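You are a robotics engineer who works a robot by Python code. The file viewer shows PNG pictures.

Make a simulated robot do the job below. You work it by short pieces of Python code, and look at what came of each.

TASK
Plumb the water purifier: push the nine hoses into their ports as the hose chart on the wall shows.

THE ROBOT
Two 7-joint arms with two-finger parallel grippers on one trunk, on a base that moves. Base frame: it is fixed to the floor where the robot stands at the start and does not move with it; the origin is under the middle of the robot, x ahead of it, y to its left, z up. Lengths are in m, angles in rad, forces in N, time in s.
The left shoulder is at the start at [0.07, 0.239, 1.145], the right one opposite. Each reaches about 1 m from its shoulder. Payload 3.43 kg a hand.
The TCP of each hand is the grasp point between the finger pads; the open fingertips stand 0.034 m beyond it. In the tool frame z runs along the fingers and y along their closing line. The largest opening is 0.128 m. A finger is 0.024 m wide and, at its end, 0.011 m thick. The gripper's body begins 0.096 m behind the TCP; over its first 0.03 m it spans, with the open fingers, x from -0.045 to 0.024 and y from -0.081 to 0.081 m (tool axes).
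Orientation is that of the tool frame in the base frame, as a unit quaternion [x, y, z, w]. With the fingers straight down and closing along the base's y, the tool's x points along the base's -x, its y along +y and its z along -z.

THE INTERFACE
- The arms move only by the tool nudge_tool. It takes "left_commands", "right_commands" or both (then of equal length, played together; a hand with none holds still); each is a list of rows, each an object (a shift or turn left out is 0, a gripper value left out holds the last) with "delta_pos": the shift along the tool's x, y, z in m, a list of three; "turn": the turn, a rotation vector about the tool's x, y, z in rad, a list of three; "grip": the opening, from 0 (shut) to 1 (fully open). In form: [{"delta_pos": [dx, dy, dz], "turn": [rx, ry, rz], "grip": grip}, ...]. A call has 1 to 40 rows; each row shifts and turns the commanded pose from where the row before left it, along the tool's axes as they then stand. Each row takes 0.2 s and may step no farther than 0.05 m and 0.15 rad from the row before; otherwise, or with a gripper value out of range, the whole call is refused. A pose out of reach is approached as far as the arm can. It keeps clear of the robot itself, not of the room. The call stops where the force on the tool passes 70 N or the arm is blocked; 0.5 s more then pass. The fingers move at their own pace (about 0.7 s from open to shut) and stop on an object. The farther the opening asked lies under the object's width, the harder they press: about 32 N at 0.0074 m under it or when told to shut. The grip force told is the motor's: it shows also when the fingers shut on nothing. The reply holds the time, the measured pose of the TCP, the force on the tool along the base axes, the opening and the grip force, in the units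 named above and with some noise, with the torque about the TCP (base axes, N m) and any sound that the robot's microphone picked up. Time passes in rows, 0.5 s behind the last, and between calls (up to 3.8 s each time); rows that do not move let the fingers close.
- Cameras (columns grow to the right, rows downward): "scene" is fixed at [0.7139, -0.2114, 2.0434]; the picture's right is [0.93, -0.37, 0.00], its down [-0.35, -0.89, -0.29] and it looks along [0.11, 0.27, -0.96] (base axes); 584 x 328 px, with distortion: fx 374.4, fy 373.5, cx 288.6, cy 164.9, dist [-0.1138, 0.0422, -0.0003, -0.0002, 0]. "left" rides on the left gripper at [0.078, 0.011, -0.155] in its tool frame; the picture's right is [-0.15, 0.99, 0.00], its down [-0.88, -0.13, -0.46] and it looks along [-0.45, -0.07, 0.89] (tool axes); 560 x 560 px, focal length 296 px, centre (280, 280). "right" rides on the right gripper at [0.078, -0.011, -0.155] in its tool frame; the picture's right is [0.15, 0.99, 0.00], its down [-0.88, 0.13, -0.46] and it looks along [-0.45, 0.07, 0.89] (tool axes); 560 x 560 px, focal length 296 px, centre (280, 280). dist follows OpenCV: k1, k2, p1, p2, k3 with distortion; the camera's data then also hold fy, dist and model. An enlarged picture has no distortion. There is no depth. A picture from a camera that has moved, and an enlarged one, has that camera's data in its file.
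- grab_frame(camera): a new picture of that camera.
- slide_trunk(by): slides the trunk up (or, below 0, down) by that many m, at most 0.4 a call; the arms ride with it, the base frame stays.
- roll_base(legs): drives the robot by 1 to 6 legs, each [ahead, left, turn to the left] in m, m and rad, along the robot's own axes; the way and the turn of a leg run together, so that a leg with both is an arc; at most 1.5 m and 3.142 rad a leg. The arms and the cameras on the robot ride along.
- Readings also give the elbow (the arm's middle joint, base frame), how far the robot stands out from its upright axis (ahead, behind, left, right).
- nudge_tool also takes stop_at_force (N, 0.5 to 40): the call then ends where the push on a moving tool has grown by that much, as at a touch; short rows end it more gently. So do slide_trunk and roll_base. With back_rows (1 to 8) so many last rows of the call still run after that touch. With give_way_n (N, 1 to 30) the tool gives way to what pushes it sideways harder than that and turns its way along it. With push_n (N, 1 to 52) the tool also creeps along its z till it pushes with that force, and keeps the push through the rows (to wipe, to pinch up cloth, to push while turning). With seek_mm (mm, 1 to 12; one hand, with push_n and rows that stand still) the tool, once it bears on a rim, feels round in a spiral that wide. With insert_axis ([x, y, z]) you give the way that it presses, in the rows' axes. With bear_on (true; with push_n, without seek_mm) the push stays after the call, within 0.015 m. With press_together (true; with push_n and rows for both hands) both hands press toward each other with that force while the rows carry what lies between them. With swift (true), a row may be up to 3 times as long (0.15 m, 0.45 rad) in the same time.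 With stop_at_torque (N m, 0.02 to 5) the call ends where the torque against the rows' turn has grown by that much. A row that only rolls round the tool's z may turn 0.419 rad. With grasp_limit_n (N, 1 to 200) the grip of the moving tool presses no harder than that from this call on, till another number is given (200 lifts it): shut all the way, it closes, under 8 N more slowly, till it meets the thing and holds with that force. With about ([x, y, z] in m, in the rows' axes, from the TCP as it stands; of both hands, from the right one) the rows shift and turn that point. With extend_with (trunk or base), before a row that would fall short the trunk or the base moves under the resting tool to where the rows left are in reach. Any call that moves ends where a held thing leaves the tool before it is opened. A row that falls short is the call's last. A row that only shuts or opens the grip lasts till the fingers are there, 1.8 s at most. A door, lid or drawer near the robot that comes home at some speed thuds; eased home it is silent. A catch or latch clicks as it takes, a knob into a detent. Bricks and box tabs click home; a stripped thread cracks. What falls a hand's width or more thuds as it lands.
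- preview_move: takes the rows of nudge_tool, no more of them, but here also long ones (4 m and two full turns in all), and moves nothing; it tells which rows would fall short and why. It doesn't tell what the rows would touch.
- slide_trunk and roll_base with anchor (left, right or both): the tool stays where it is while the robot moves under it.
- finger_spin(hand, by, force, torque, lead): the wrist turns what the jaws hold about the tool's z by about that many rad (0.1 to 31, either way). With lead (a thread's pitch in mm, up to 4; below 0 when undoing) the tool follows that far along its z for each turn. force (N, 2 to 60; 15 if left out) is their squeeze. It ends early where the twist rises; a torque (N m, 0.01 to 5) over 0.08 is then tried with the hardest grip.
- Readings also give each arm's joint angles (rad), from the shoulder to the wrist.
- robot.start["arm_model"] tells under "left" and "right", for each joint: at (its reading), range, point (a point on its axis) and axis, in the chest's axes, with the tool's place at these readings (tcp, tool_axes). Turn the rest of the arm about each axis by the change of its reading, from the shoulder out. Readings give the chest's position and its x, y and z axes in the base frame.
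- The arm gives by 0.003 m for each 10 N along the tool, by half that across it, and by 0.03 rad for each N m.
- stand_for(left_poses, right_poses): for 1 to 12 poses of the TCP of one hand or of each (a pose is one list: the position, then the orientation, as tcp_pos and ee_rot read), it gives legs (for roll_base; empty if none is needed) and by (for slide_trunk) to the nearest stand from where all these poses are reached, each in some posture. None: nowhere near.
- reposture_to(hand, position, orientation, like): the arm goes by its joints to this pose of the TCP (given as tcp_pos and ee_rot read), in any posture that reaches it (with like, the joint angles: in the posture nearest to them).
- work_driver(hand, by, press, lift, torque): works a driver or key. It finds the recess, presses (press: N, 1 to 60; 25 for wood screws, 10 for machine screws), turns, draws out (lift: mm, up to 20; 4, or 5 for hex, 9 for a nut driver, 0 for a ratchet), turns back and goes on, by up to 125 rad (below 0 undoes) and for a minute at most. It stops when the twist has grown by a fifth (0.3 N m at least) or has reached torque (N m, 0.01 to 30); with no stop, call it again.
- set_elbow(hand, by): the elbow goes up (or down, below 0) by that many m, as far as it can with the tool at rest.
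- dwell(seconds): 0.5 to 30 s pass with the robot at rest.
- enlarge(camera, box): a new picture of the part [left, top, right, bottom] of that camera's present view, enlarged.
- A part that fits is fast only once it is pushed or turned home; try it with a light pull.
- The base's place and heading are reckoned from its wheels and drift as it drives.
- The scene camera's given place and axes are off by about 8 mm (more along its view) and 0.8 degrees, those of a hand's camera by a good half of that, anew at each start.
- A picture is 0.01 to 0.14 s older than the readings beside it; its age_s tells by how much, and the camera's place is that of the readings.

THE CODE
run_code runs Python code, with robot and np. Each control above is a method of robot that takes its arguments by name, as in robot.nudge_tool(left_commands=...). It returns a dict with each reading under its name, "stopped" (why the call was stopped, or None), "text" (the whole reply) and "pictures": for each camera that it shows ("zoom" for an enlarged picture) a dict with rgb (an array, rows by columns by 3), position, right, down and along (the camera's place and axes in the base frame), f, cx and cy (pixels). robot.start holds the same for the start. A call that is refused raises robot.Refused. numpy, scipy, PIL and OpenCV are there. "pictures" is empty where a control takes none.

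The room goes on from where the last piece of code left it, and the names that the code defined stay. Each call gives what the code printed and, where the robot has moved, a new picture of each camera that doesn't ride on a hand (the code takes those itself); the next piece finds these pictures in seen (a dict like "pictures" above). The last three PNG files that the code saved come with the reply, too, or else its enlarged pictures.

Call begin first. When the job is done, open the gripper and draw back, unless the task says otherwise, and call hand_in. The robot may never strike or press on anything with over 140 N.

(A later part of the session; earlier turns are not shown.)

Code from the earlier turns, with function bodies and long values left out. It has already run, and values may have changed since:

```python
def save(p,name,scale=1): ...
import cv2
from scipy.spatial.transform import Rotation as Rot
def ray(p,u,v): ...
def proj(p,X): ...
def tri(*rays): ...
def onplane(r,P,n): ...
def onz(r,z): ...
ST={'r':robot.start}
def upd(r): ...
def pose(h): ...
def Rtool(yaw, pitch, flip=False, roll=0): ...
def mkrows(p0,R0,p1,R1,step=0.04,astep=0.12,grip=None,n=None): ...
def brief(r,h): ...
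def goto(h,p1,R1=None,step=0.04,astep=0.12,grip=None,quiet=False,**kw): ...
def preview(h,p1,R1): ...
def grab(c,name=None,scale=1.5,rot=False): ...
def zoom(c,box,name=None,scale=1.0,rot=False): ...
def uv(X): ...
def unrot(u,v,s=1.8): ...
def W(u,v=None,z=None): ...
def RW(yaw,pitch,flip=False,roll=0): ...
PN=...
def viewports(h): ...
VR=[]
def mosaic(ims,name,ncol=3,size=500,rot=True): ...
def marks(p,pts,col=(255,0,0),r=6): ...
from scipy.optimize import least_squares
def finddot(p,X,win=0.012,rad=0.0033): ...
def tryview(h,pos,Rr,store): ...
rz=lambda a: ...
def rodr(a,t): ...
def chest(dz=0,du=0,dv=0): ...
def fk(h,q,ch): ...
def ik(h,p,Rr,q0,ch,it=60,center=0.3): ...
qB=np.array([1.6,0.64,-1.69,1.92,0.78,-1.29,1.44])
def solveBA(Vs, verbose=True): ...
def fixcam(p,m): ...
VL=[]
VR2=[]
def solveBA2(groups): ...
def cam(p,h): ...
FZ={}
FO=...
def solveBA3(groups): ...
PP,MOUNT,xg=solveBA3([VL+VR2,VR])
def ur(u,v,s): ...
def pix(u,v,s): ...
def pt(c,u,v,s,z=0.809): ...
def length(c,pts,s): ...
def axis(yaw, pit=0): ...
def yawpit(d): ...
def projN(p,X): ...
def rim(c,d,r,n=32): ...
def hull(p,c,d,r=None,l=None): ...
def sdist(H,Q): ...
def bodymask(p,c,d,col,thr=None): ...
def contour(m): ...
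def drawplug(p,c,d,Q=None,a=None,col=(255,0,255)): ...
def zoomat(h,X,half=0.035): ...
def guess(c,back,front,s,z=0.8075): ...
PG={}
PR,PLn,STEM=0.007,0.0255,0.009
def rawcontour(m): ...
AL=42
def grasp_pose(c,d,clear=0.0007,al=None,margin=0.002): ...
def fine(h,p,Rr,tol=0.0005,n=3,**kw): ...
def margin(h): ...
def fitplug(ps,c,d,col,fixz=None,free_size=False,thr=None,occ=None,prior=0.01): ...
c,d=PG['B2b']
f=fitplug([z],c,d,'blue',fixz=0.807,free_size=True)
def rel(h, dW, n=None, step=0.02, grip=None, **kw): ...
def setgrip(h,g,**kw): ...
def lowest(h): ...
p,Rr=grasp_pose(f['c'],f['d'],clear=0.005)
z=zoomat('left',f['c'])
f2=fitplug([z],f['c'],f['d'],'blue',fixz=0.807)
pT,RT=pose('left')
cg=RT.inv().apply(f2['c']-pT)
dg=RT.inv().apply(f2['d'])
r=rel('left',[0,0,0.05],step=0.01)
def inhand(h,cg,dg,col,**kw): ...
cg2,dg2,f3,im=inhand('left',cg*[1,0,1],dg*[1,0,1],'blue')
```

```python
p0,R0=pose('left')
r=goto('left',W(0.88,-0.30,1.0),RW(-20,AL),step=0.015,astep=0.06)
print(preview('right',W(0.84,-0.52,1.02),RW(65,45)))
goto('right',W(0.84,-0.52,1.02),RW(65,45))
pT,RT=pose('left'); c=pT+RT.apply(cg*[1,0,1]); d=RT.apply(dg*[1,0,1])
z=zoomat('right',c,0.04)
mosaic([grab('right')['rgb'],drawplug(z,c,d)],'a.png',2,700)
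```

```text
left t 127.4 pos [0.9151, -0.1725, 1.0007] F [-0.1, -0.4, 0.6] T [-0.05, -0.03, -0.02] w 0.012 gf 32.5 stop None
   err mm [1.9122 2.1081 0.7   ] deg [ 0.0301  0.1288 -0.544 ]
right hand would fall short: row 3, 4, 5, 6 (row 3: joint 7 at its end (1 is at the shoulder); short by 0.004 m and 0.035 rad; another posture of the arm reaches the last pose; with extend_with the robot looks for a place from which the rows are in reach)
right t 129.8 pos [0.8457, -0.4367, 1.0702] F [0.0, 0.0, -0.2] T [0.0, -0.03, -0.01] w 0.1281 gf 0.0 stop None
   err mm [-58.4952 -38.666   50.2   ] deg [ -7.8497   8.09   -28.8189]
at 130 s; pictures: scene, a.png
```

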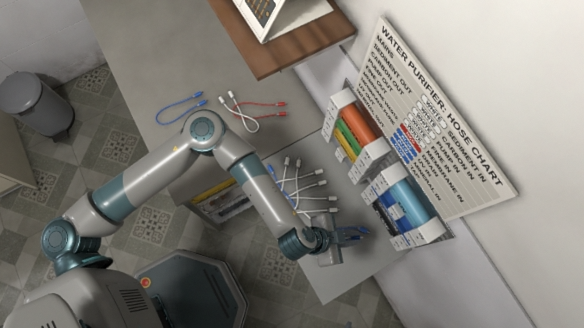

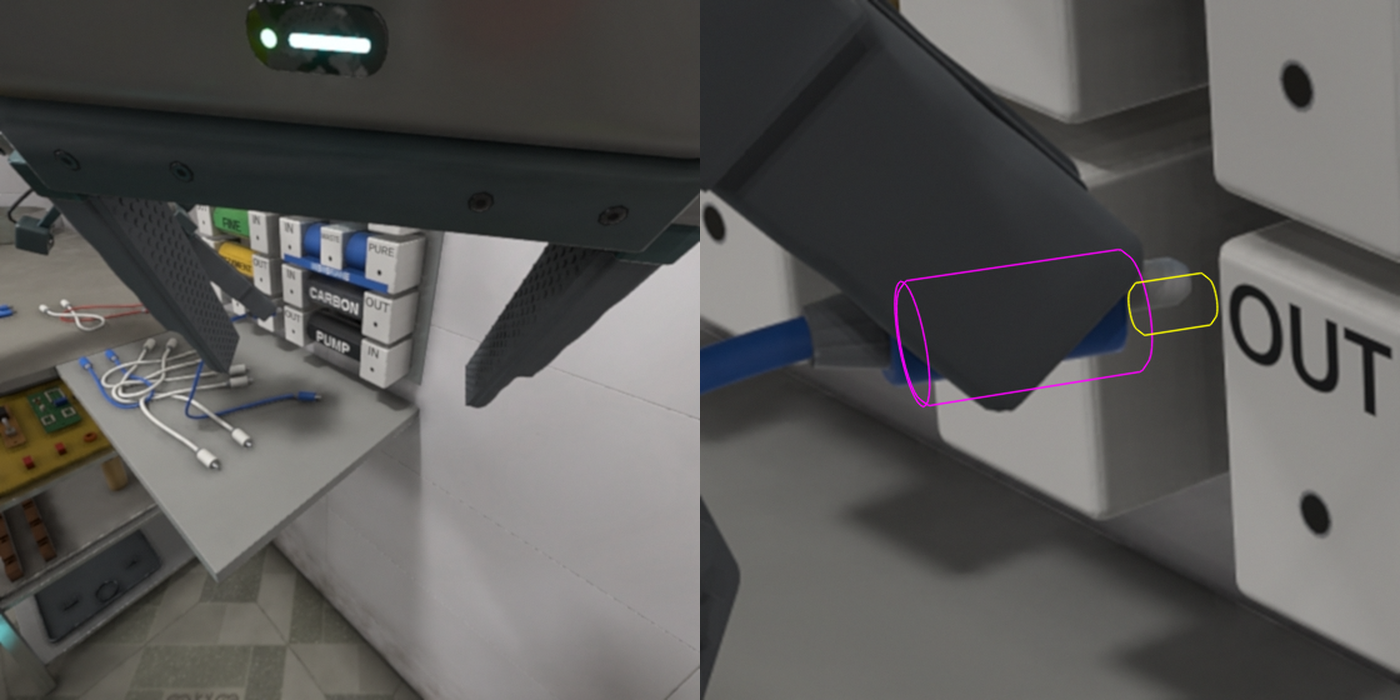

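```python
def go(h,p,Rr=None,**kw):
    Rr=pose(h)[1] if Rr is None else Rr
    t=preview(h,p,Rr)
    if 'every row' not in t: raise RuntimeError(t)
    r=goto(h,p,Rr,quiet=True,**kw)
    e=np.linalg.norm(pose(h)[0]-p)
    if r['stopped'] or e>0.006: brief(r,h); print('   ERR',e)
    return r
def status():
    for h in ['left','right']:
        print(h,'tcp',uv(pose(h)[0]).round(3),'elb',uv(ST['r'][h+'_elbow']).round(2),'F',ST['r'][h+'_wrist_force'],'w',ST['r'][h+'_width'],'marg',margin(h))
go('right',W(0.74,-0.56,1.10),RW(35,45))
go('left',W(0.88,-0.27,1.12),RW(-20,AL),step=0.012,stop_at_force=6)
a=grab('right')['rgb'];status()
go('left',W(0.90,-0.25,1.27),RW(-20,AL),step=0.012,stop_at_force=6)
b=grab('right')['rgb'];status()
mosaic([a,b],'a.png',2,700)
```

```text
left tcp [ 0.88  -0.269  1.119] elb [0.65 0.11 1.27] F [-0.3, 0.2, -0.5] w 0.012 marg [1.09 0.66 0.99 0.83 1.65 0.72 1.84]
right tcp [ 0.738 -0.561  1.102] elb [ 0.35 -0.86  1.19] F [0.1, -0.4, -0.8] w 0.1281 marg [0.95 1.17 0.88 0.36 1.4  0.98 0.05]
left tcp [ 0.899 -0.248  1.271] elb [0.62 0.1  1.34] F [0.8, 0.2, 0.4] w 0.012 marg [0.91 0.64 1.1  1.1  1.42 0.64 2.11]
right tcp [ 0.738 -0.561  1.102] elb [ 0.35 -0.86  1.19] F [-0.4, -0.3, -0.6] w 0.1281 marg [0.95 1.17 0.88 0.36 1.4  0.99 0.05]
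at 146 s; pictures: scene, a.png
```

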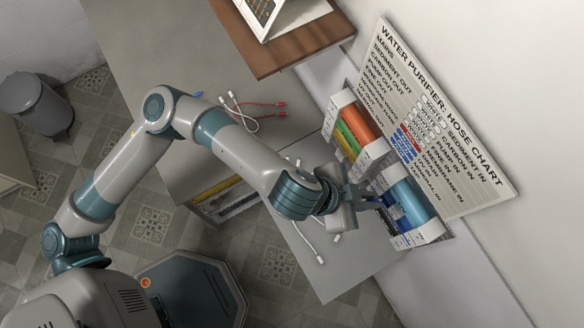

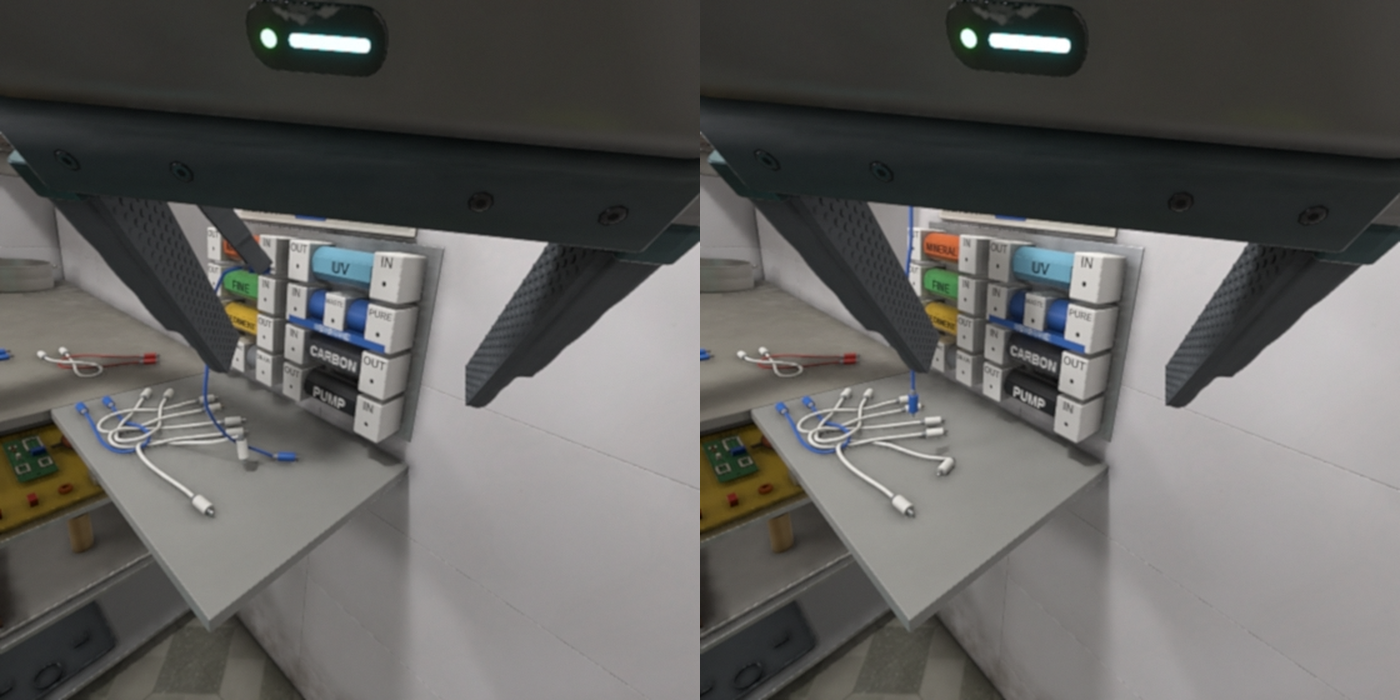

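```python
z=zoom('right',[340,165,400,225]);z2=zoom('right',[360,200,420,260])
mosaic([z['rgb'],z2['rgb']],'a.png',2,600)
```

```text
at 146 s; pictures: a.png
```

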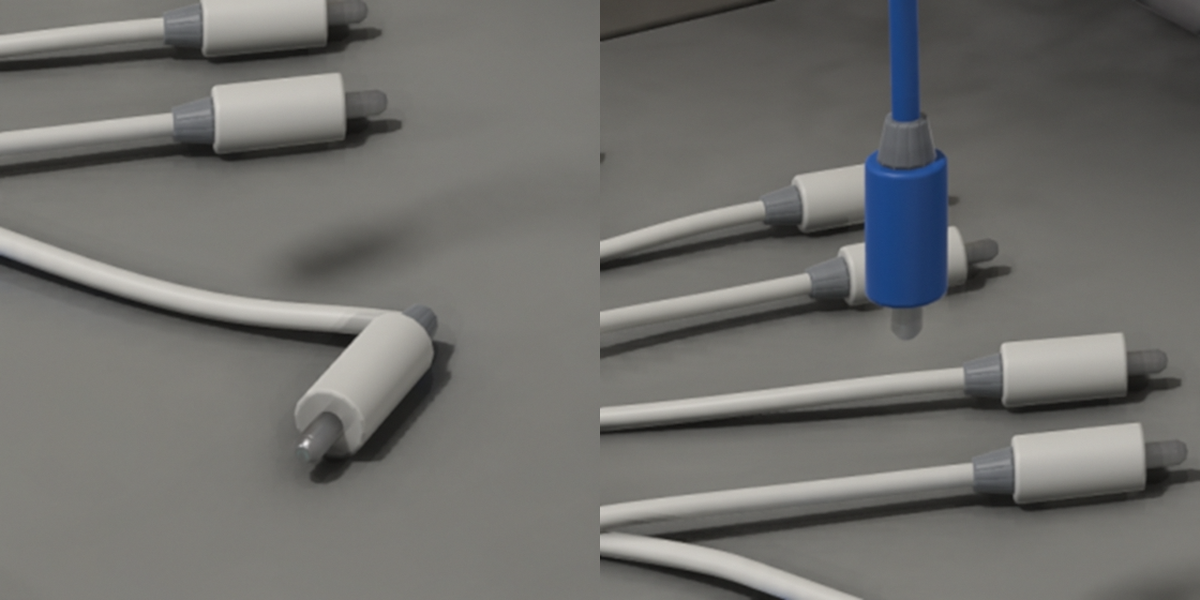

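```python
HOLD={'left':dict(cg=cg*[1,0,1],dg=dg*[1,0,1]/np.linalg.norm(dg*[1,0,1]),col='blue')}
def plugw(h):
    p,Rr=pose(h); return p+Rr.apply(HOLD[h]['cg']),Rr.apply(HOLD[h]['dg'])
def tcp_for(h,c,Rr): return np.array(c)-Rr.apply(HOLD[h]['cg'])
def goplug(h,uvz,Rr,**kw): return go(h,tcp_for(h,W(*uvz),Rr),Rr,**kw)
pr=cam(z2,'right'); 
print('held',uv(plugw('left')[0]))
o,dd=ray(pr,*pix(306,228,600/560)); s_=0.014*pr['f']/(80*560/600); print('dangling approx',uv(o+dd*s_/(dd@pr['along'])))
goplug('left',(0.78,-0.15,1.25),RW(0,AL),step=0.02)
goplug('left',(0.775,0.22,1.24),RW(0,AL),step=0.02)
upd(robot.dwell(seconds=2)); status()
# right arm to the other posture family, in free air
q1,err,m,pts=ik('right',W(0.70,-0.50,1.15),RW(45,45),qB,chest()); print(q1,err,m)
q0=np.array(ST['r']['right_joint angles'])
for t in np.linspace(0,1,7):
    p,Rm,pts,_=fk('right',q0+(q1-q0)*t,chest()); print('  tcp',uv(p).round(2),'elb',uv(pts[3]).round(2),'wr',uv(pts[5]).round(2))
grab('left','a.png',1.2,rot=True);
```

```text
held [ 0.9176 -0.2543  1.2449]
dangling approx [ 0.8548 -0.2343  0.903 ]
left tcp [0.756 0.22  1.266] elb [0.4  0.42 1.25] F [0.1, -1.1, 0.1] w 0.012 marg [0.8  1.37 1.13 0.58 1.34 0.41 2.26]
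right tcp [ 0.74  -0.559  1.101] elb [ 0.35 -0.86  1.19] F [0.0, -0.2, -0.2] w 0.1281 marg [0.96 1.17 0.88 0.36 1.4  0.99 0.04]
[ 1.8805  1.3261 -1.3808  2.197   1.8116 -1.14    0.1641] 4.567967518325929e-16 [1.0866 1.2396 1.1848 0.3163 1.0507 0.8671 2.8378]
  tcp [ 0.74 -0.56  1.1 ] elb [ 0.34 -0.86  1.19] wr [ 0.6  -0.66  1.27]
  tcp [ 0.71 -0.46  1.19] elb [ 0.35 -0.86  1.19] wr [ 0.6  -0.65  1.28]
  tcp [ 0.71 -0.44  1.31] elb [ 0.35 -0.86  1.19] wr [ 0.59 -0.64  1.29]
  tcp [ 0.75 -0.48  1.36] elb [ 0.36 -0.86  1.19] wr [ 0.59 -0.64  1.29]
  tcp [ 0.79 -0.52  1.33] elb [ 0.36 -0.86  1.19] wr [ 0.59 -0.63  1.3 ]
  tcp [ 0.79 -0.53  1.24] elb [ 0.37 -0.85  1.19] wr [ 0.59 -0.62  1.31]
  tcp [ 0.7  -0.5   1.15] elb [ 0.37 -0.85  1.19] wr [ 0.58 -0.62  1.32]
at 156 s; pictures: scene, a.png
```

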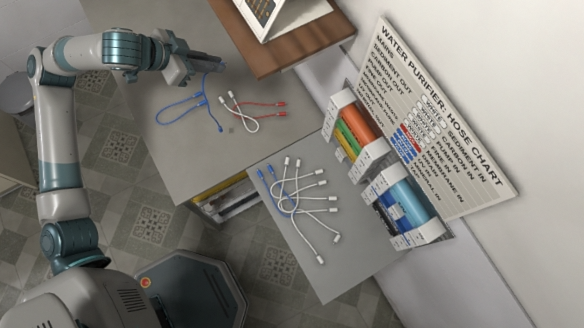

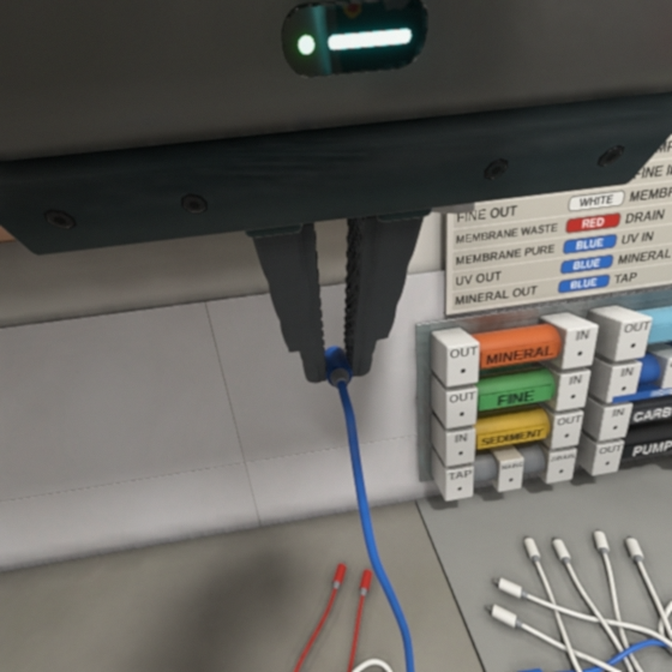

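```python
r=upd(robot.reposture_to(hand='right',position=list(W(0.70,-0.50,1.15)),orientation=list(RW(45,45).as_quat()),like=list(q1))); brief(r,'right')
def path(h,wps,step=0.015,astep=0.08,**kw):
    # waypoints: (tcp pos, R); one or more calls
    p0,R0=pose(h); rows=[]
    for p1,R1 in wps:
        rows+=mkrows(p0,R0,np.array(p1),R1,step,astep); p0,R0=np.array(p1),R1
    for i in range(0,len(rows),40):
        t=robot.preview_move(**{h+'_commands':rows[i:i+40]})['text']
        if 'every row' not in t: raise RuntimeError(t)
        r=upd(robot.nudge_tool(**{h+'_commands':rows[i:i+40]},**kw))
        if r['stopped']: brief(r,h); break
    return r
def plugpath(h,wps,**kw): return path(h,[(tcp_for(h,W(*x),Rr),Rr) for x,Rr in wps],**kw)
R0_=RW(0.4,AL)
plugpath('left',[((0.775,0.22,1.165),R0_),((0.775,0.205,1.14),R0_),((0.785,0.14,1.08),R0_),((0.83,0.08,1.02),R0_),((0.90,0.04,0.93),R0_)],step=0.012)
status()
go('right',W(0.84,-0.22,1.02),RW(60,45))
grab('right','a.png',1.5,rot=True);
```

```text
right t 162.1 pos [0.7631, -0.3976, 1.1506] F [0.0, -1.2, 0.8] T [-0.02, 0.01, -0.02] w 0.1281 gf 0.0 stop None
left tcp [0.879 0.04  0.955] elb [0.55 0.34 1.17] F [-0.7, -0.3, -0.5] w 0.012 marg [1.33 1.25 0.87 0.51 1.99 0.77 1.68]
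right tcp [ 0.701 -0.501  1.149] elb [ 0.37 -0.85  1.19] F [-0.3, -0.4, 0.3] w 0.1281 marg [1.16 1.23 1.28 0.31 1.06 0.85 2.83]
at 173 s; pictures: scene, a.png
```

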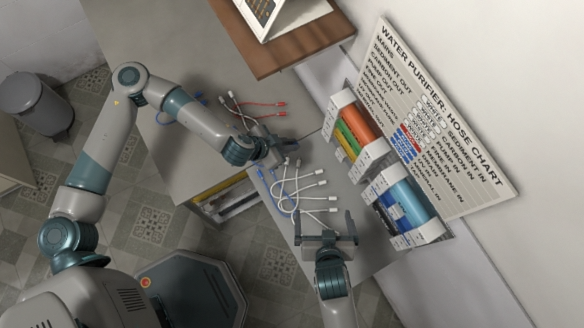

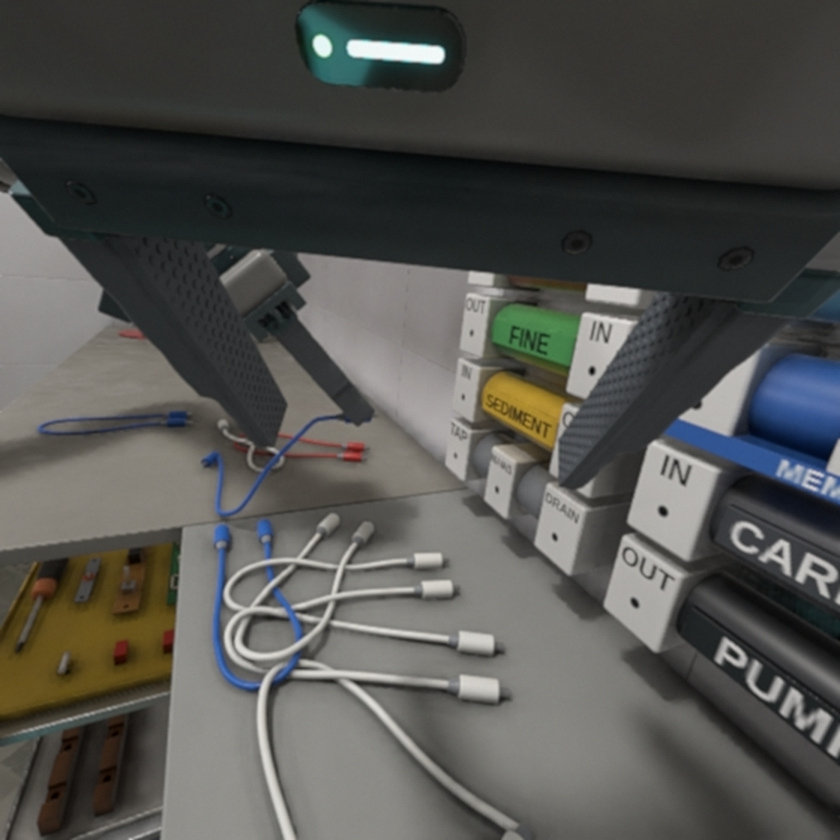

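```python
NP=axis(np.degrees(xg[3]))   # into the ports
def tipw(h):
    c,d=plugw(h); return c+d*(PLn/2+STEM)
def seeport(h,name,half=0.03):
    X=PP[name]; z=zoomat(h,X,half); q=finddot(z,X,win=0.008)
    if q is None: return None,z
    return onplane(ray(z,*q),X,NP),z
def Rins(h,roll=0):
    # tool orientation that puts the held plug along the port axis
    d=HOLD[h]['dg']; al=np.degrees(np.arctan2(d[2],-d[0]))
    return Rot.from_rotvec(NP*np.radians(roll))*RW(np.degrees(xg[3]),al)
def tip_to(h,X,Rr,**kw):
    c=X-Rr.apply(HOLD[h]['dg'])*(PLn/2+STEM); return go(h,tcp_for(h,c,Rr),Rr,**kw)
h='left';name='TAP';Ri=Rins(h)
tip_to(h,PP[name]-NP*0.028,Ri,step=0.012); upd(robot.dwell(seconds=0.5))
Xs,z=seeport(h,name,0.035); print('port seen - model',(uv(Xs)-uv(PP[name]))*1000,'tip-port',(uv(tipw(h))-uv(Xs))*1000)
c,d=plugw(h); im=drawplug(z,c,d,a=marks(z,[Xs]))
zs=zoomat('right',tipw(h)+NP*0.005,0.04); im2=drawplug(zs,c,d,a=marks(zs,[PP[name]]))
mosaic([im,im2],'a.png',2,700)
```

```text
port seen - model [ 0.0003 -0.0352  1.4947] tip-port [-27.1993  -0.8393  -3.113 ]
at 175 s; pictures: scene, a.png
```

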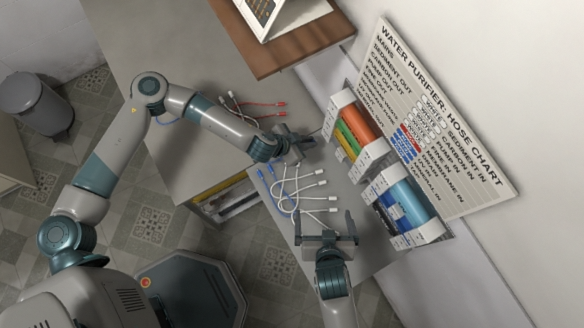

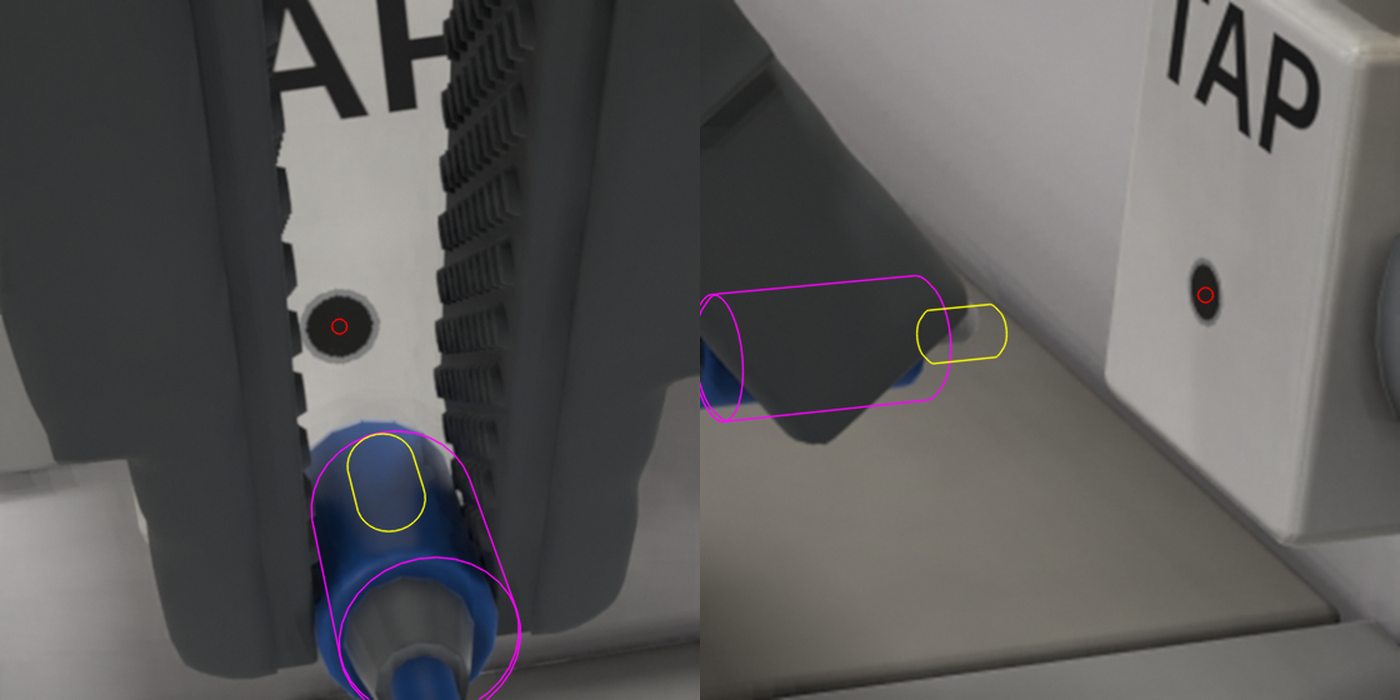

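```python
NOM={}
for h,Vs in [('left',VL),('right',VR+VR2)]:
    ts=[];rs=[]
    for v in Vs:
        p,Rr=v['pose']; c=v['full']; B=Rot.from_matrix(np.array([c['right'],c['down'],c['along']]).T)
        ts.append(Rr.inv().apply(c['position']-p)); rs.append((Rr.inv()*B).as_quat(canonical=True))
    ts=np.array(ts); Rm=Rot.from_quat(rs).mean(); NOM[h]=(ts.mean(0),Rm); print(h,ts.mean(0),ts.std(0),np.degrees((Rot.from_quat(rs)*Rm.inv()).as_rotvec().std(0)))
def cam(p,h):
    q=fixcam(p,MOUNT[h]); B=Rot.from_matrix(np.array([p['right'],p['down'],p['along']]).T); Rt=B*NOM[h][1].inv()
    q['tool']=(np.array(p['position'])-Rt.apply(NOM[h][0]),Rt); return q
for i in range(4):
    q=cam(grab('left'),'left'); print(uv(q['tool'][0]),q['tool'][1].as_quat())
print(uv(pose('left')[0]),pose('left')[1].as_quat())
for i in range(4):
    r=upd(robot.dwell(seconds=0.5)); q=cam(grab('left'),'left'); print(uv(pose('left')[0]),uv(q['tool'][0]),np.degrees((q['tool'][1]*pose('left')[1].inv()).as_rotvec()))
```

```text
left [ 0.0776  0.0117 -0.1555] [0.0007 0.0007 0.0007] [0.057  0.0561 0.0474]
right [ 0.0774 -0.0111 -0.1545] [0.001  0.0006 0.0007] [0.071  0.0669 0.0688]
[0.9455 0.0363 0.9036] [ 0.0663 -0.9308 -0.0279 -0.3584]
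[0.9455 0.0363 0.9036] [ 0.0663 -0.9308 -0.0279 -0.3584]
[0.9455 0.0363 0.9036] [ 0.0663 -0.9308 -0.0279 -0.3584]
[0.9455 0.0363 0.9036] [ 0.0663 -0.9308 -0.0279 -0.3584]
[0.9444 0.0346 0.9026] [-0.067   0.9309  0.028   0.358 ]
[0.9443 0.0346 0.9027] [0.9454 0.0364 0.9037] [ 0.0223 -0.0468 -0.0727]
[0.9443 0.0347 0.9027] [0.9454 0.0364 0.9038] [ 0.0207 -0.0507 -0.0666]
[0.9443 0.0347 0.9027] [0.9454 0.0364 0.9038] [ 0.0197 -0.0507 -0.0693]
[0.9443 0.0347 0.9027] [0.9454 0.0364 0.9038] [ 0.0197 -0.0507 -0.0693]
at 177 s; pictures: scene
```

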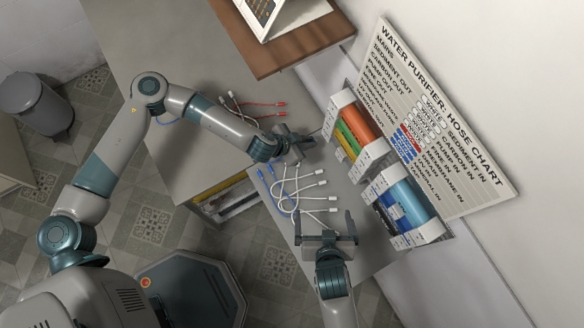

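```python
NOM={'left':(np.array([0.0775,0.0114,-0.155]),NOM['left'][1]),'right':(np.array([0.0775,-0.0114,-0.155]),NOM['right'][1])}
def toolof(p,h):
    B=Rot.from_matrix(np.array([p['right'],p['down'],p['along']]).T); Rt=B*NOM[h][1].inv()
    return np.array(p['position'])-Rt.apply(NOM[h][0]),Rt
def pose(h): return toolof(robot.grab_frame(camera=h)['pictures'][h],h)
def solveBA4(groups):
    Vs=[(v,g) for g,G in enumerate(groups) for v in G if len(v['dots'])>7]; hs=['left','right']
    def ports(x,g):
        Rg=Rot.from_rotvec([0,0,x[3]+(x[7] if g else 0)]); cv={1:0,2:-0.085,3:-0.17,4:-0.25,5:-0.335,6:-0.42}
        o=x[:3]+(x[4:7]*[1,1,0] if g else 0)
        return {k:W(o+Rg.apply([0,cv[c],(r-1)*0.07])) for k,(r,c) in PN.items()}
    def res(x):
        Pp=[ports(x,0),ports(x,1)]; out=[]
        for v,g in Vs:
            i=hs.index(v['h']); m=x[8+6*i:14+6*i]; p=fixcam(v['zoom'],m)
            for k,q in v['dots'].items():
                d=(Pp[g][k]-p['position'])@p['along']; out+=list((proj(p,Pp[g][k])-q)*d/p['f']*1000)
        for i in range(2): out+=list(x[8+6*i:11+6*i]/0.003*1.5)+list(x[11+6*i:14+6*i]/0.006*1.5)
        for (h,sy),(z,C) in FZ.items():
            i=hs.index(h); p=fixcam(z,x[8+6*i:14+6*i]); pt_,Rt=toolof(z,h)
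            for sx,q in zip((-1,1),FO[h,sy]):
                X=pt_+Rt.apply([sx*0.012,sy*(0.064+x[20]),0.034+x[21]]); out+=list((proj(p,X)-q)*0.2/p['f']*1000*5)
        out+=[x[21]*1000*2]
        return np.array(out)
    x0=np.r_[1.013,0.036,0.876,0.01,np.zeros(18)]
    s=least_squares(res,x0,loss='soft_l1',f_scale=1.0,x_scale=0.001)
    print('grid',s.x[:8]); print(s.x[8:20].reshape(2,6)*1000,s.x[20:]*1000)
    r_=res(s.x);i=0
    print([r_[i:(i:=i+2*len(v['dots']))].reshape(-1,2).mean(0).round(1).tolist() for v,g in Vs]); print(r_[-17:]/5)
    return ports(s.x,0),{h:s.x[8+6*i:14+6*i] for i,h in enumerate(hs)},s.x
PP,MOUNT,xg=solveBA4([VL+VR2,VR]); NP=axis(np.degrees(xg[3]))
def drawfingers(p,h,a,tool=None,w=None):
    pt_,Rt=tool or pose(h); w=w or ST['r'][h+'_width']
    for sy in(-1,1):
      for yy in (w/2+0.0013,w/2+0.011):
        q=projN(p,pt_+Rt.apply([[-0.012,sy*yy,0],[-0.012,sy*yy,0.034],[0.012,sy*yy,0.034],[0.012,sy*yy,0]]))
        cv2.polylines(a,[(q*16).round().astype(np.int32)],False,(0,255,255),1,cv2.LINE_AA,4)
    return a
h='left'
Xs,z=seeport(h,name,0.04); print('port seen - model',(uv(Xs)-uv(PP[name]))*1000,'tip-port',(uv(tipw(h))-uv(Xs))*1000)
c,d=plugw(h); im=drawfingers(z,h,drawplug(z,c,d,a=marks(z,[Xs])))
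zs=zoomat('right',tipw(h)-NP*0.005,0.04); im2=drawfingers(zs,h,drawplug(zs,c,d,a=marks(zs,[PP[name]])))
mosaic([im,im2],'a.png',2,700)
```

```text
grid [ 1.0131  0.0358  0.8778  0.0075 -0.0003 -0.0004 -0.0574 -0.0027]
[[-0.5574 -1.6907  0.5354  3.86    0.9351  8.7519]
 [-0.727  -5.1181 -3.7693 -0.7549 -4.0226  2.1505]] [ 0.9319 -0.7867]
[[0.3, -0.3], [-0.3, 0.1], [-0.2, -0.3], [-0.3, -0.3], [0.2, 0.7], [0.1, -0.9], [-0.4, 1.0], [0.1, 0.2], [0.0, 0.1], [0.1, 0.1], [-0.0, 0.9], [0.8, -0.6], [-0.7, 0.8], [-0.1, 0.7], [1.3, 0.1], [0.0, 0.3], [0.7, 1.1], [-0.2, 0.2], [-0.2, -0.3], [-0.5, 0.1], [-0.1, -1.0], [-0.4, -1.2], [0.1, -1.0], [-0.9, 1.1]]
[-0.0153  0.0611 -0.1003 -0.2409  0.4852  0.1413  0.4954 -0.088   0.1853 -0.3829  0.2559 -0.1279 -0.2122  0.2848 -0.1011 -0.0556 -0.3147]
port seen - model [-0.0013  0.1804  1.3593] tip-port [-26.563    1.0654  -1.3417]
at 177 s; pictures: a.png
```

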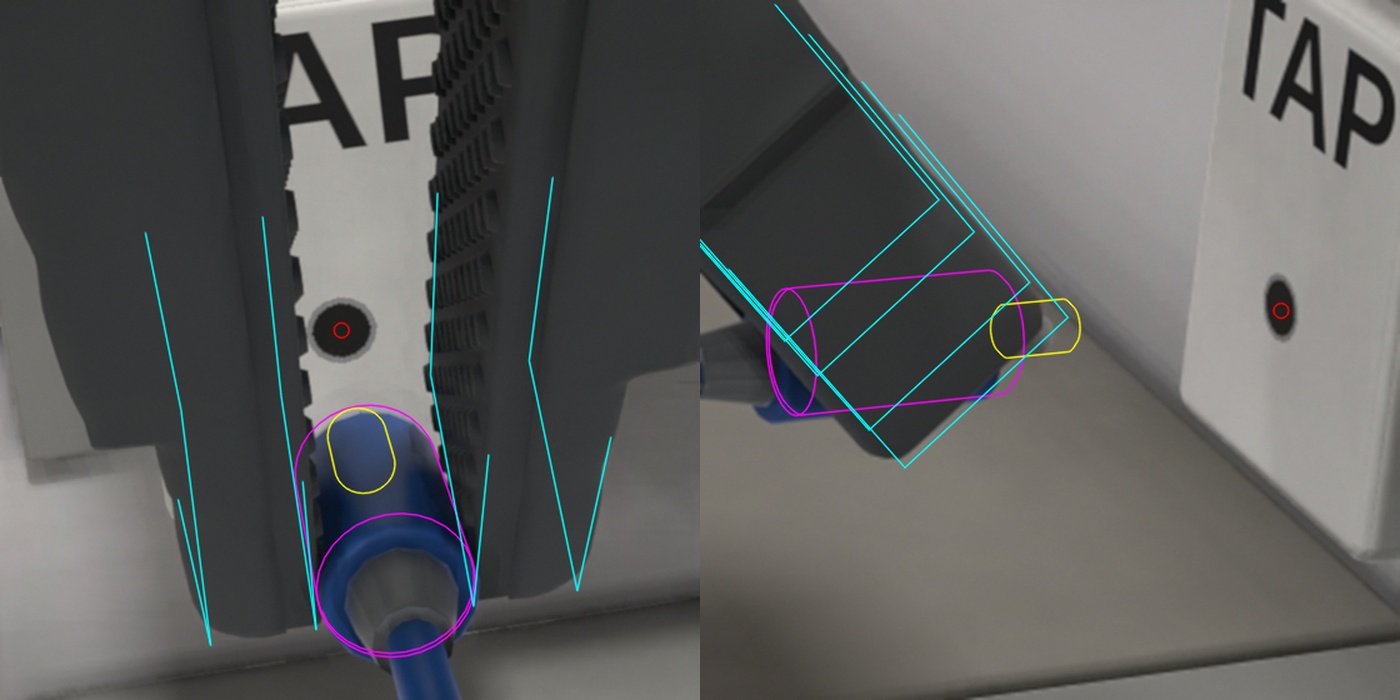

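```python
def meanF(h,t=0.5):
    r=upd(robot.dwell(seconds=t)); return np.array(r[h+'_mean force'])
def depth(h,X):
    e=tipw(h)-X; return np.array([e@NP,e@np.cross([0,0,1],NP),e[2]])*1000
def sounds(r): return [l for l in r['text'].split('\n') if any(k in l.lower() for k in('sound','click','heard','thud'))]
def align(h,X,stand,tol=0.35,n=4):
    for i in range(n):
        e=X-NP*stand-tipw(h)
        if np.linalg.norm(e-(e@NP)*NP)*1000<tol and abs(e@NP)<0.0015: break
        rel(h,e,step=0.008)
    return depth(h,X)
print(align(h,Xs,0.022))
Xs,z=seeport(h,name,0.035); print(depth(h,Xs))
print(align(h,Xs,0.004)); F0=meanF(h); print(F0)
r=rel(h,NP*0.016,n=20,stop_at_force=5); brief(r,h); print(sounds(r),depth(h,Xs),meanF(h)-F0)
c,d=plugw(h)
zs=zoomat('right',Xs-NP*0.015,0.04); z=zoomat(h,Xs-NP*0.015,0.035)
mosaic([drawplug(z,c,d),zs['rgb']],'a.png',2,600)
```

```text
[-22.0897  -0.2238  -0.3876]
Traceback (most recent call last):
  File "code38", line 14, in <module>
    Xs,z=seeport(h,name,0.035); print(depth(h,Xs))
                                      ~~~~~^^^^^^
  File "code38", line 5, in depth
    e=tipw(h)-X; return np.array([e@NP,e@np.cross([0,0,1],NP),e[2]])*1000
      ~~~~~~~^~
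TypeError: unsupported operand type(s) for -: 'float' and 'NoneType'
at 180 s; pictures: scene, 313_zoom.png
```

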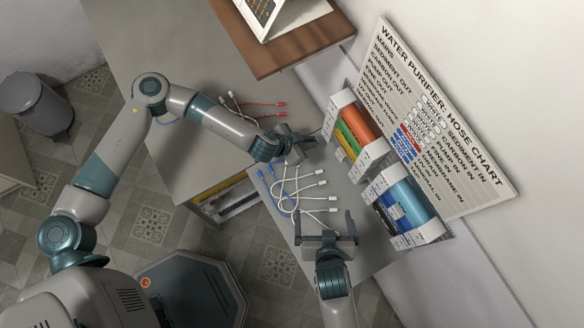

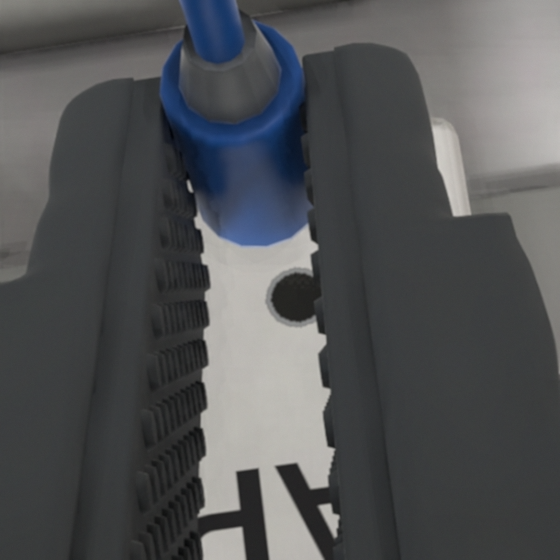

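```python
Xs=PP[name]+W(0,0.00018,0.00136)
print(align(h,Xs,0.004)); F0=meanF(h); print(F0)
r=rel(h,NP*0.016,n=20,stop_at_force=5); brief(r,h); print(sounds(r),depth(h,Xs),meanF(h)-F0)
c,d=plugw(h)
zs=zoomat('right',Xs-NP*0.015,0.04); z=zoomat(h,Xs-NP*0.015,0.035)
mosaic([drawplug(z,c,d),zs['rgb']],'a.png',2,600)
```

```text
[-5.0127 -0.4577  1.0252]
[-0.49 -0.19  0.26]
left t 186.8 pos [0.962, 0.1706, 0.9054] F [0.9, -1.4, -2.3] T [-0.01, 0.03, -0.07] w 0.0121 gf 32.0 stop stopped in row 17 (left hand): the force on the tool changed by as much as was asked; the commanded pose now lies on the row's line, as far along as the tool got
[] [ 4.5409 -0.511   0.1716] [ 0.09 -1.11 -0.85]
at 187 s; pictures: scene, a.png
```

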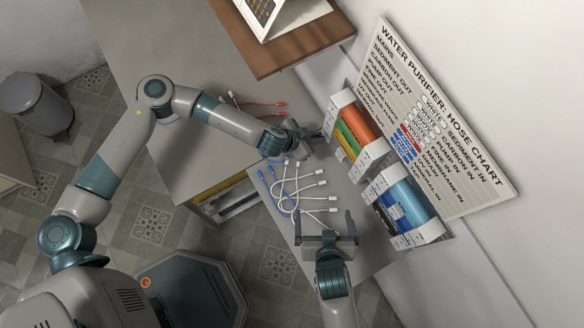

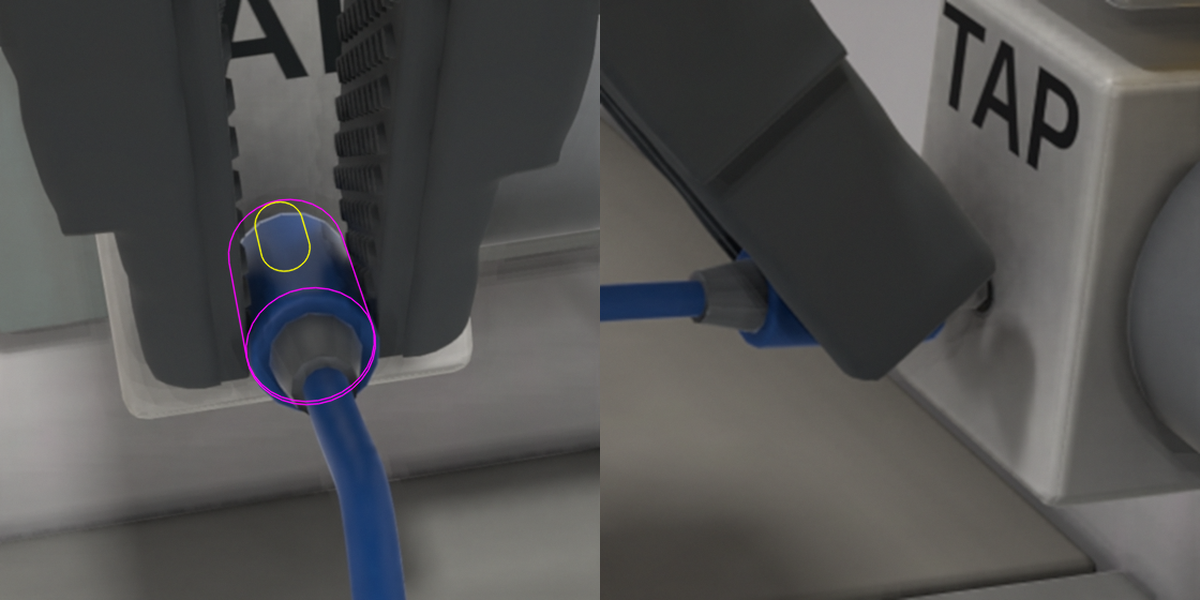

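```python
def Fw(F): return np.array([F@NP,F@np.cross([0,0,1],NP),F[2]]).round(1)
for i in range(8):
    r=rel(h,NP*0.0015,n=3,stop_at_force=20); F=Fw(np.array(r[h+'_wrist_force'])-F0)
    print(depth(h,Xs).round(1),F,r[h+'_torque'],r['stopped'],sounds(r))
    if F[0]<-14 or r['stopped']: break
print(r['text'])
c,d=plugw(h)
zs=zoomat('right',Xs-NP*0.015,0.04); z=zoomat(h,Xs-NP*0.015,0.035)
mosaic([drawplug(z,c,d),zs['rgb']],'a.png',2,600)
```

```text
[ 4.6 -0.8  1.3] [-1.3 -1.7 -2.6] [-0.08, 0.12, -0.08] None []
[ 6.3 -0.7  0. ] [-2.2 -2.3 -2.3] [-0.11, 0.17, -0.1] None []
[ 6.6 -0.7  0. ] [-5.6 -1.8 -1.8] [-0.12, 0.2, -0.07] None []
[ 7.9  0.3 -0.8] [-7.3 -2.6 -1.7] [-0.14, 0.28, -0.09] None []
[ 8.3  0.3 -0.8] [-8.4 -2.6 -1.6] [-0.08, 0.29, -0.09] None []
[8.7 0.4 0.2] [-10.1  -0.7  -1.8] [-0.1, 0.31, -0.08] None []
[ 8.9 -0.5  1.1] [-13.7  -0.2  -2.8] [-0.14, 0.43, -0.05] None []
[11.1 -0.1  0.3] [-11.1  -1.5  -1.8] [-0.1, 0.29, -0.02] None []
time: 194.0
left_tcp_pos: [0.9692, 0.1706, 0.907]
left_ee_rot: [-0.066, 0.933, 0.026, 0.352]
left_wrist_force: [-11.2, -3.3, -1.5]
left_torque: [-0.1, 0.29, -0.02]
left_width: 0.0121
left_grip_force: 32.0
left_joint angles: [1.522, 0.684, -1.686, 1.607, 0.866, -1.049, 1.157]
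left_elbow: [0.5521, 0.3607, 1.1337]
right_tcp_pos: [0.8597, -0.0993, 1.0227]
right_ee_rot: [-0.517, 0.767, 0.215, 0.314]
right_wrist_force: [-0.4, 0.1, 1.7]
right_torque: [0.02, 0.0, -0.01]
right_width: 0.1281
right_grip_force: 0.0
right_joint angles: [1.583, 0.628, -1.491, 1.868, 1.433, -0.885, 0.25]
right_elbow: [0.6997, -0.5802, 1.1659]
left joints allow a turn about the tool's z of: [4.712, -3.316]
trunk travel left (down, up): [-0.636, 0.304]
robot x, y, heading: [0.2033, -0.1767, 0.14]
stands out: [0.839, 0.299, 0.563, 0.535]
chest position: [0.2074, -0.1778, 1.1553]
chest axes: [[0.99, 0.1408, -0.0035], [-0.1408, 0.99, -0.0002], [0.0035, 0.0006, 1.0]]
at 194 s; pictures: scene, a.png
```

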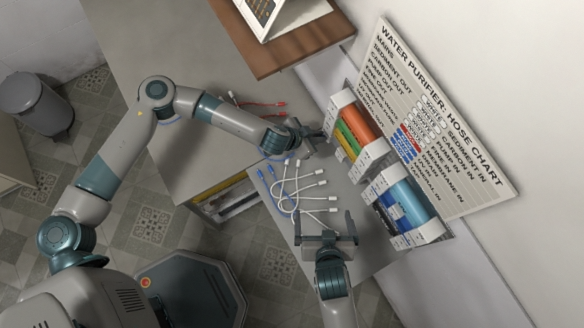

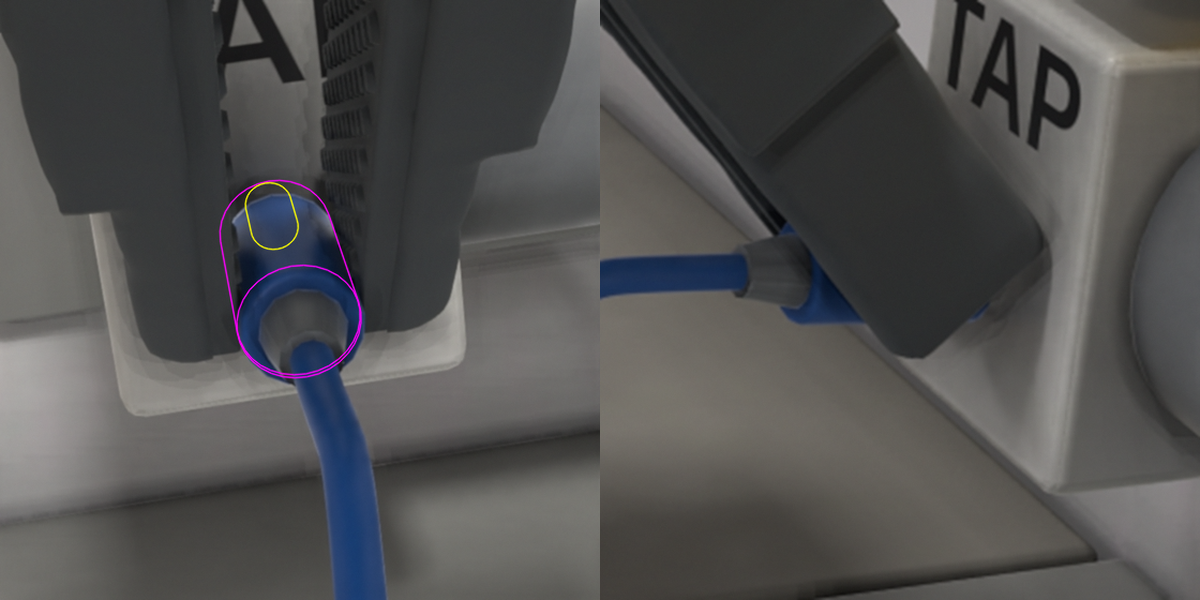

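```python
for i in range(6):
    r=rel(h,NP*0.0012,n=3,stop_at_force=20); F=Fw(np.array(r[h+'_wrist_force'])-F0)
    print(depth(h,Xs).round(1),F,r[h+'_torque'],r['stopped'],sounds(r),[k for k in r if k not in ST_keys] if 'ST_keys' in globals() else '')
    ST_keys=set(r)
    if F[0]<-21 or r['stopped']: break
c,d=plugw(h)
zs=zoomat('right',Xs-NP*0.01,0.03); z=zoomat(h,Xs-NP*0.015,0.035)
mosaic([drawplug(z,c,d),zs['rgb']],'a.png',2,600)
```

```text
[11.4  0.7  1.3] [-14.4  -0.8  -3.4] [-0.11, 0.38, -0.02] None [] 
[11.4  0.7  1.3] [-17.8  -0.6  -3.5] [-0.13, 0.34, 0.04] None [] []
[11.2  0.5  0.5] [-22.5   0.3  -1.8] [-0.13, 0.42, 0.03] None [] []
at 197 s; pictures: scene, a.png
```

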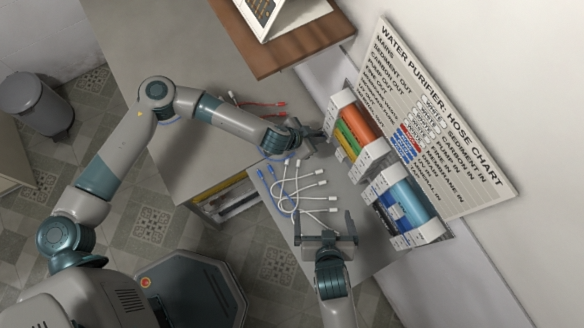

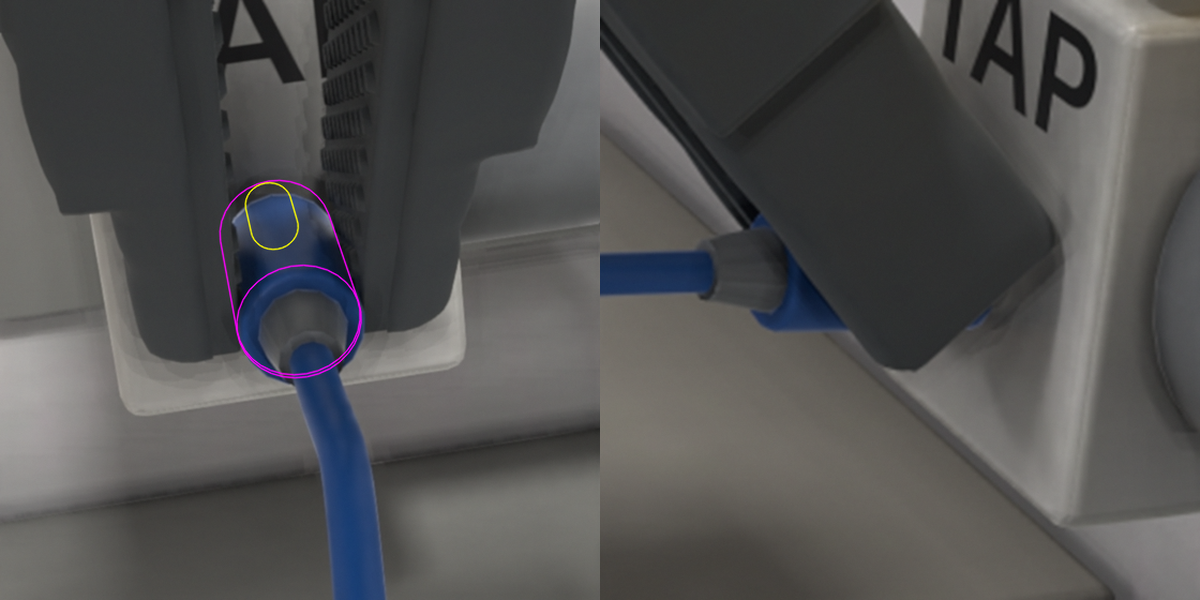

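```python
for i in range(8):
    r=rel(h,-NP*0.0015,n=2); F=Fw(np.array(r[h+'_wrist_force'])-F0)
    print(depth(h,Xs).round(1),F,r['stopped'],sounds(r))
    if F[0]>2.0: break
r=rel(h,NP*0.001,n=2)
r=setgrip(h,0.2); brief(r,h)
pT,RT=pose(h); r=rel(h,RT.apply([0,0,-0.04]),step=0.01); brief(r,h)
go('right',W(0.93,-0.13,0.97),RW(80,45))
zs=zoomat('right',Xs-NP*0.012,0.03); z=zoomat(h,Xs-NP*0.015,0.035)
mosaic([z['rgb'],drawplug(zs,Xs-NP*PLn/2,NP)],'a.png',2,600)
```

```text
[11.3  0.4  0.5] [-20.7  -0.6  -0.2] None []
[11.3  0.4  0.6] [-16.   -0.4  -2. ] None []
[11.8 -0.7  0.4] [-13.3  -1.5  -1.8] None []
[10.5  0.4  0.8] [-7.4 -2.2 -3.9] None []
[12.2  0.5 -0.3] [-3.2 -2.3 -1.8] None []
[10.9 -0.3 -0.4] [-0.5 -2.7 -1.9] None []
[10.2  1.5  0.5] [ 4.3 -1.8 -4.7] None []
left t 202.7 pos [0.9675, 0.1704, 0.9032] F [0.2, 0.1, -0.4] T [-0.02, -0.02, -0.01] w 0.0263 gf 0.0 stop None
left t 204.0 pos [0.9403, 0.1681, 0.9363] F [-0.1, -0.2, -0.7] T [-0.01, -0.03, 0.0] w 0.0263 gf 0.1 stop None
at 205 s; pictures: scene, a.png
```

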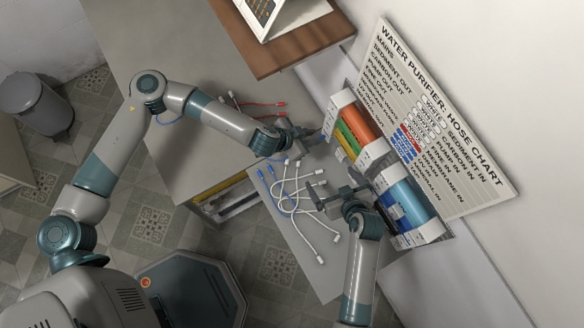

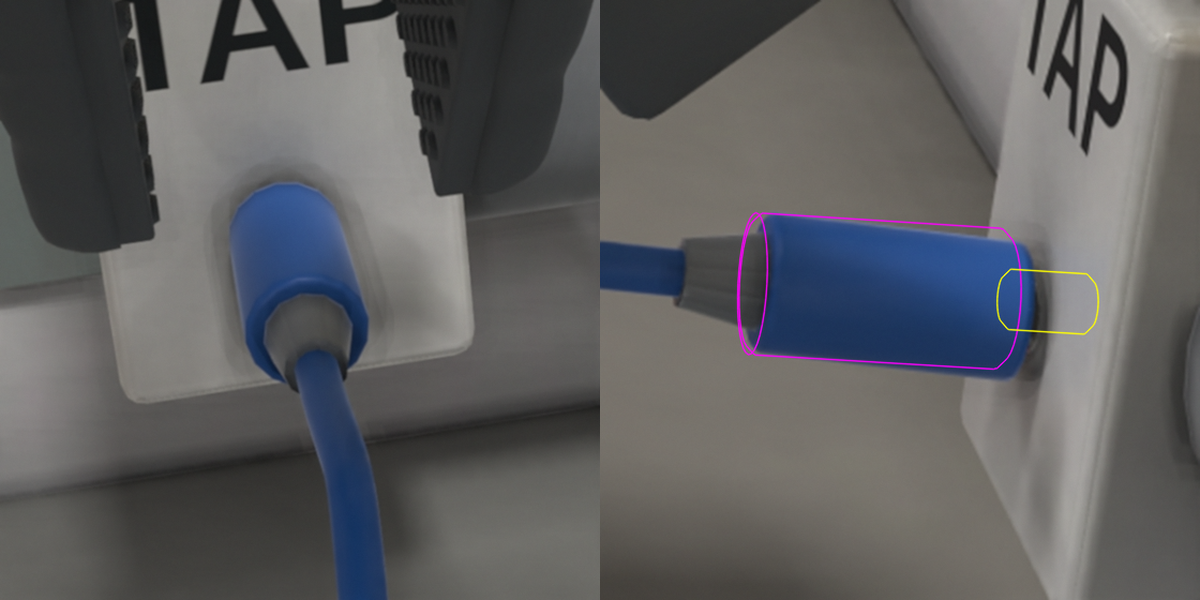

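```python
before=zoomat('right',Xs-NP*0.012,0.025)
r=rel(h,RT.apply([0,0,0.04])-NP*0.004,step=0.008); r=setgrip(h,0.0); brief(r,h)
for i in range(10):
    r=rel(h,NP*0.0015,n=3,stop_at_force=20); F=Fw(np.array(r[h+'_wrist_force'])-F0)
    print(depth(h,Xs).round(1),F,r['stopped'],sounds(r))
    if F[0]<-22 or r['stopped']: break
mid=zoomat('right',Xs-NP*0.012,0.025)
r=rel(h,NP*F[0]*0.00035,n=4); print(Fw(np.array(r[h+'_wrist_force'])-F0))
r=setgrip(h,0.2); r=rel(h,RT.apply([0,0,-0.04]),step=0.01); brief(r,h)
after=zoomat('right',Xs-NP*0.012,0.025)
mosaic([before['rgb'],mid['rgb'],after['rgb']],'a.png',3,500)
```

```text
left t 208.3 pos [0.9631, 0.1708, 0.9065] F [1.3, -1.4, 0.0] T [-0.04, -0.05, -0.06] w 0.0124 gf 31.9 stop None
[ 5.1 -0.2  1.4] [-0.8 -3.  -0.2] None []
[7.1 0.5 1.3] [-5.6 -2.7 -0.2] None []
[6.1 0.9 3.3] [-9.1 -2.8 -0.3] None []
[ 7.8 -0.   0.6] [-9.3 -2.1  0.2] None ['heard: snap']
[ 6.9 -1.4  0.2] [-13.1  -2.   -0.9] None []
[ 8.3 -0.3  0.5] [-15.5  -1.3  -0.7] None []
[9.  1.3 0.8] [-18.1  -1.6  -1.7] None []
[ 8.4 -0.8 -0.1] [-22.2  -1.6  -2.3] None []
[-4.1 -3.7 -3.4]
left t 220.6 pos [0.9401, 0.1669, 0.9376] F [0.4, -0.6, -0.1] T [-0.01, 0.01, -0.01] w 0.0252 gf 0.1 stop None
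at 221 s; pictures: scene, a.png
```

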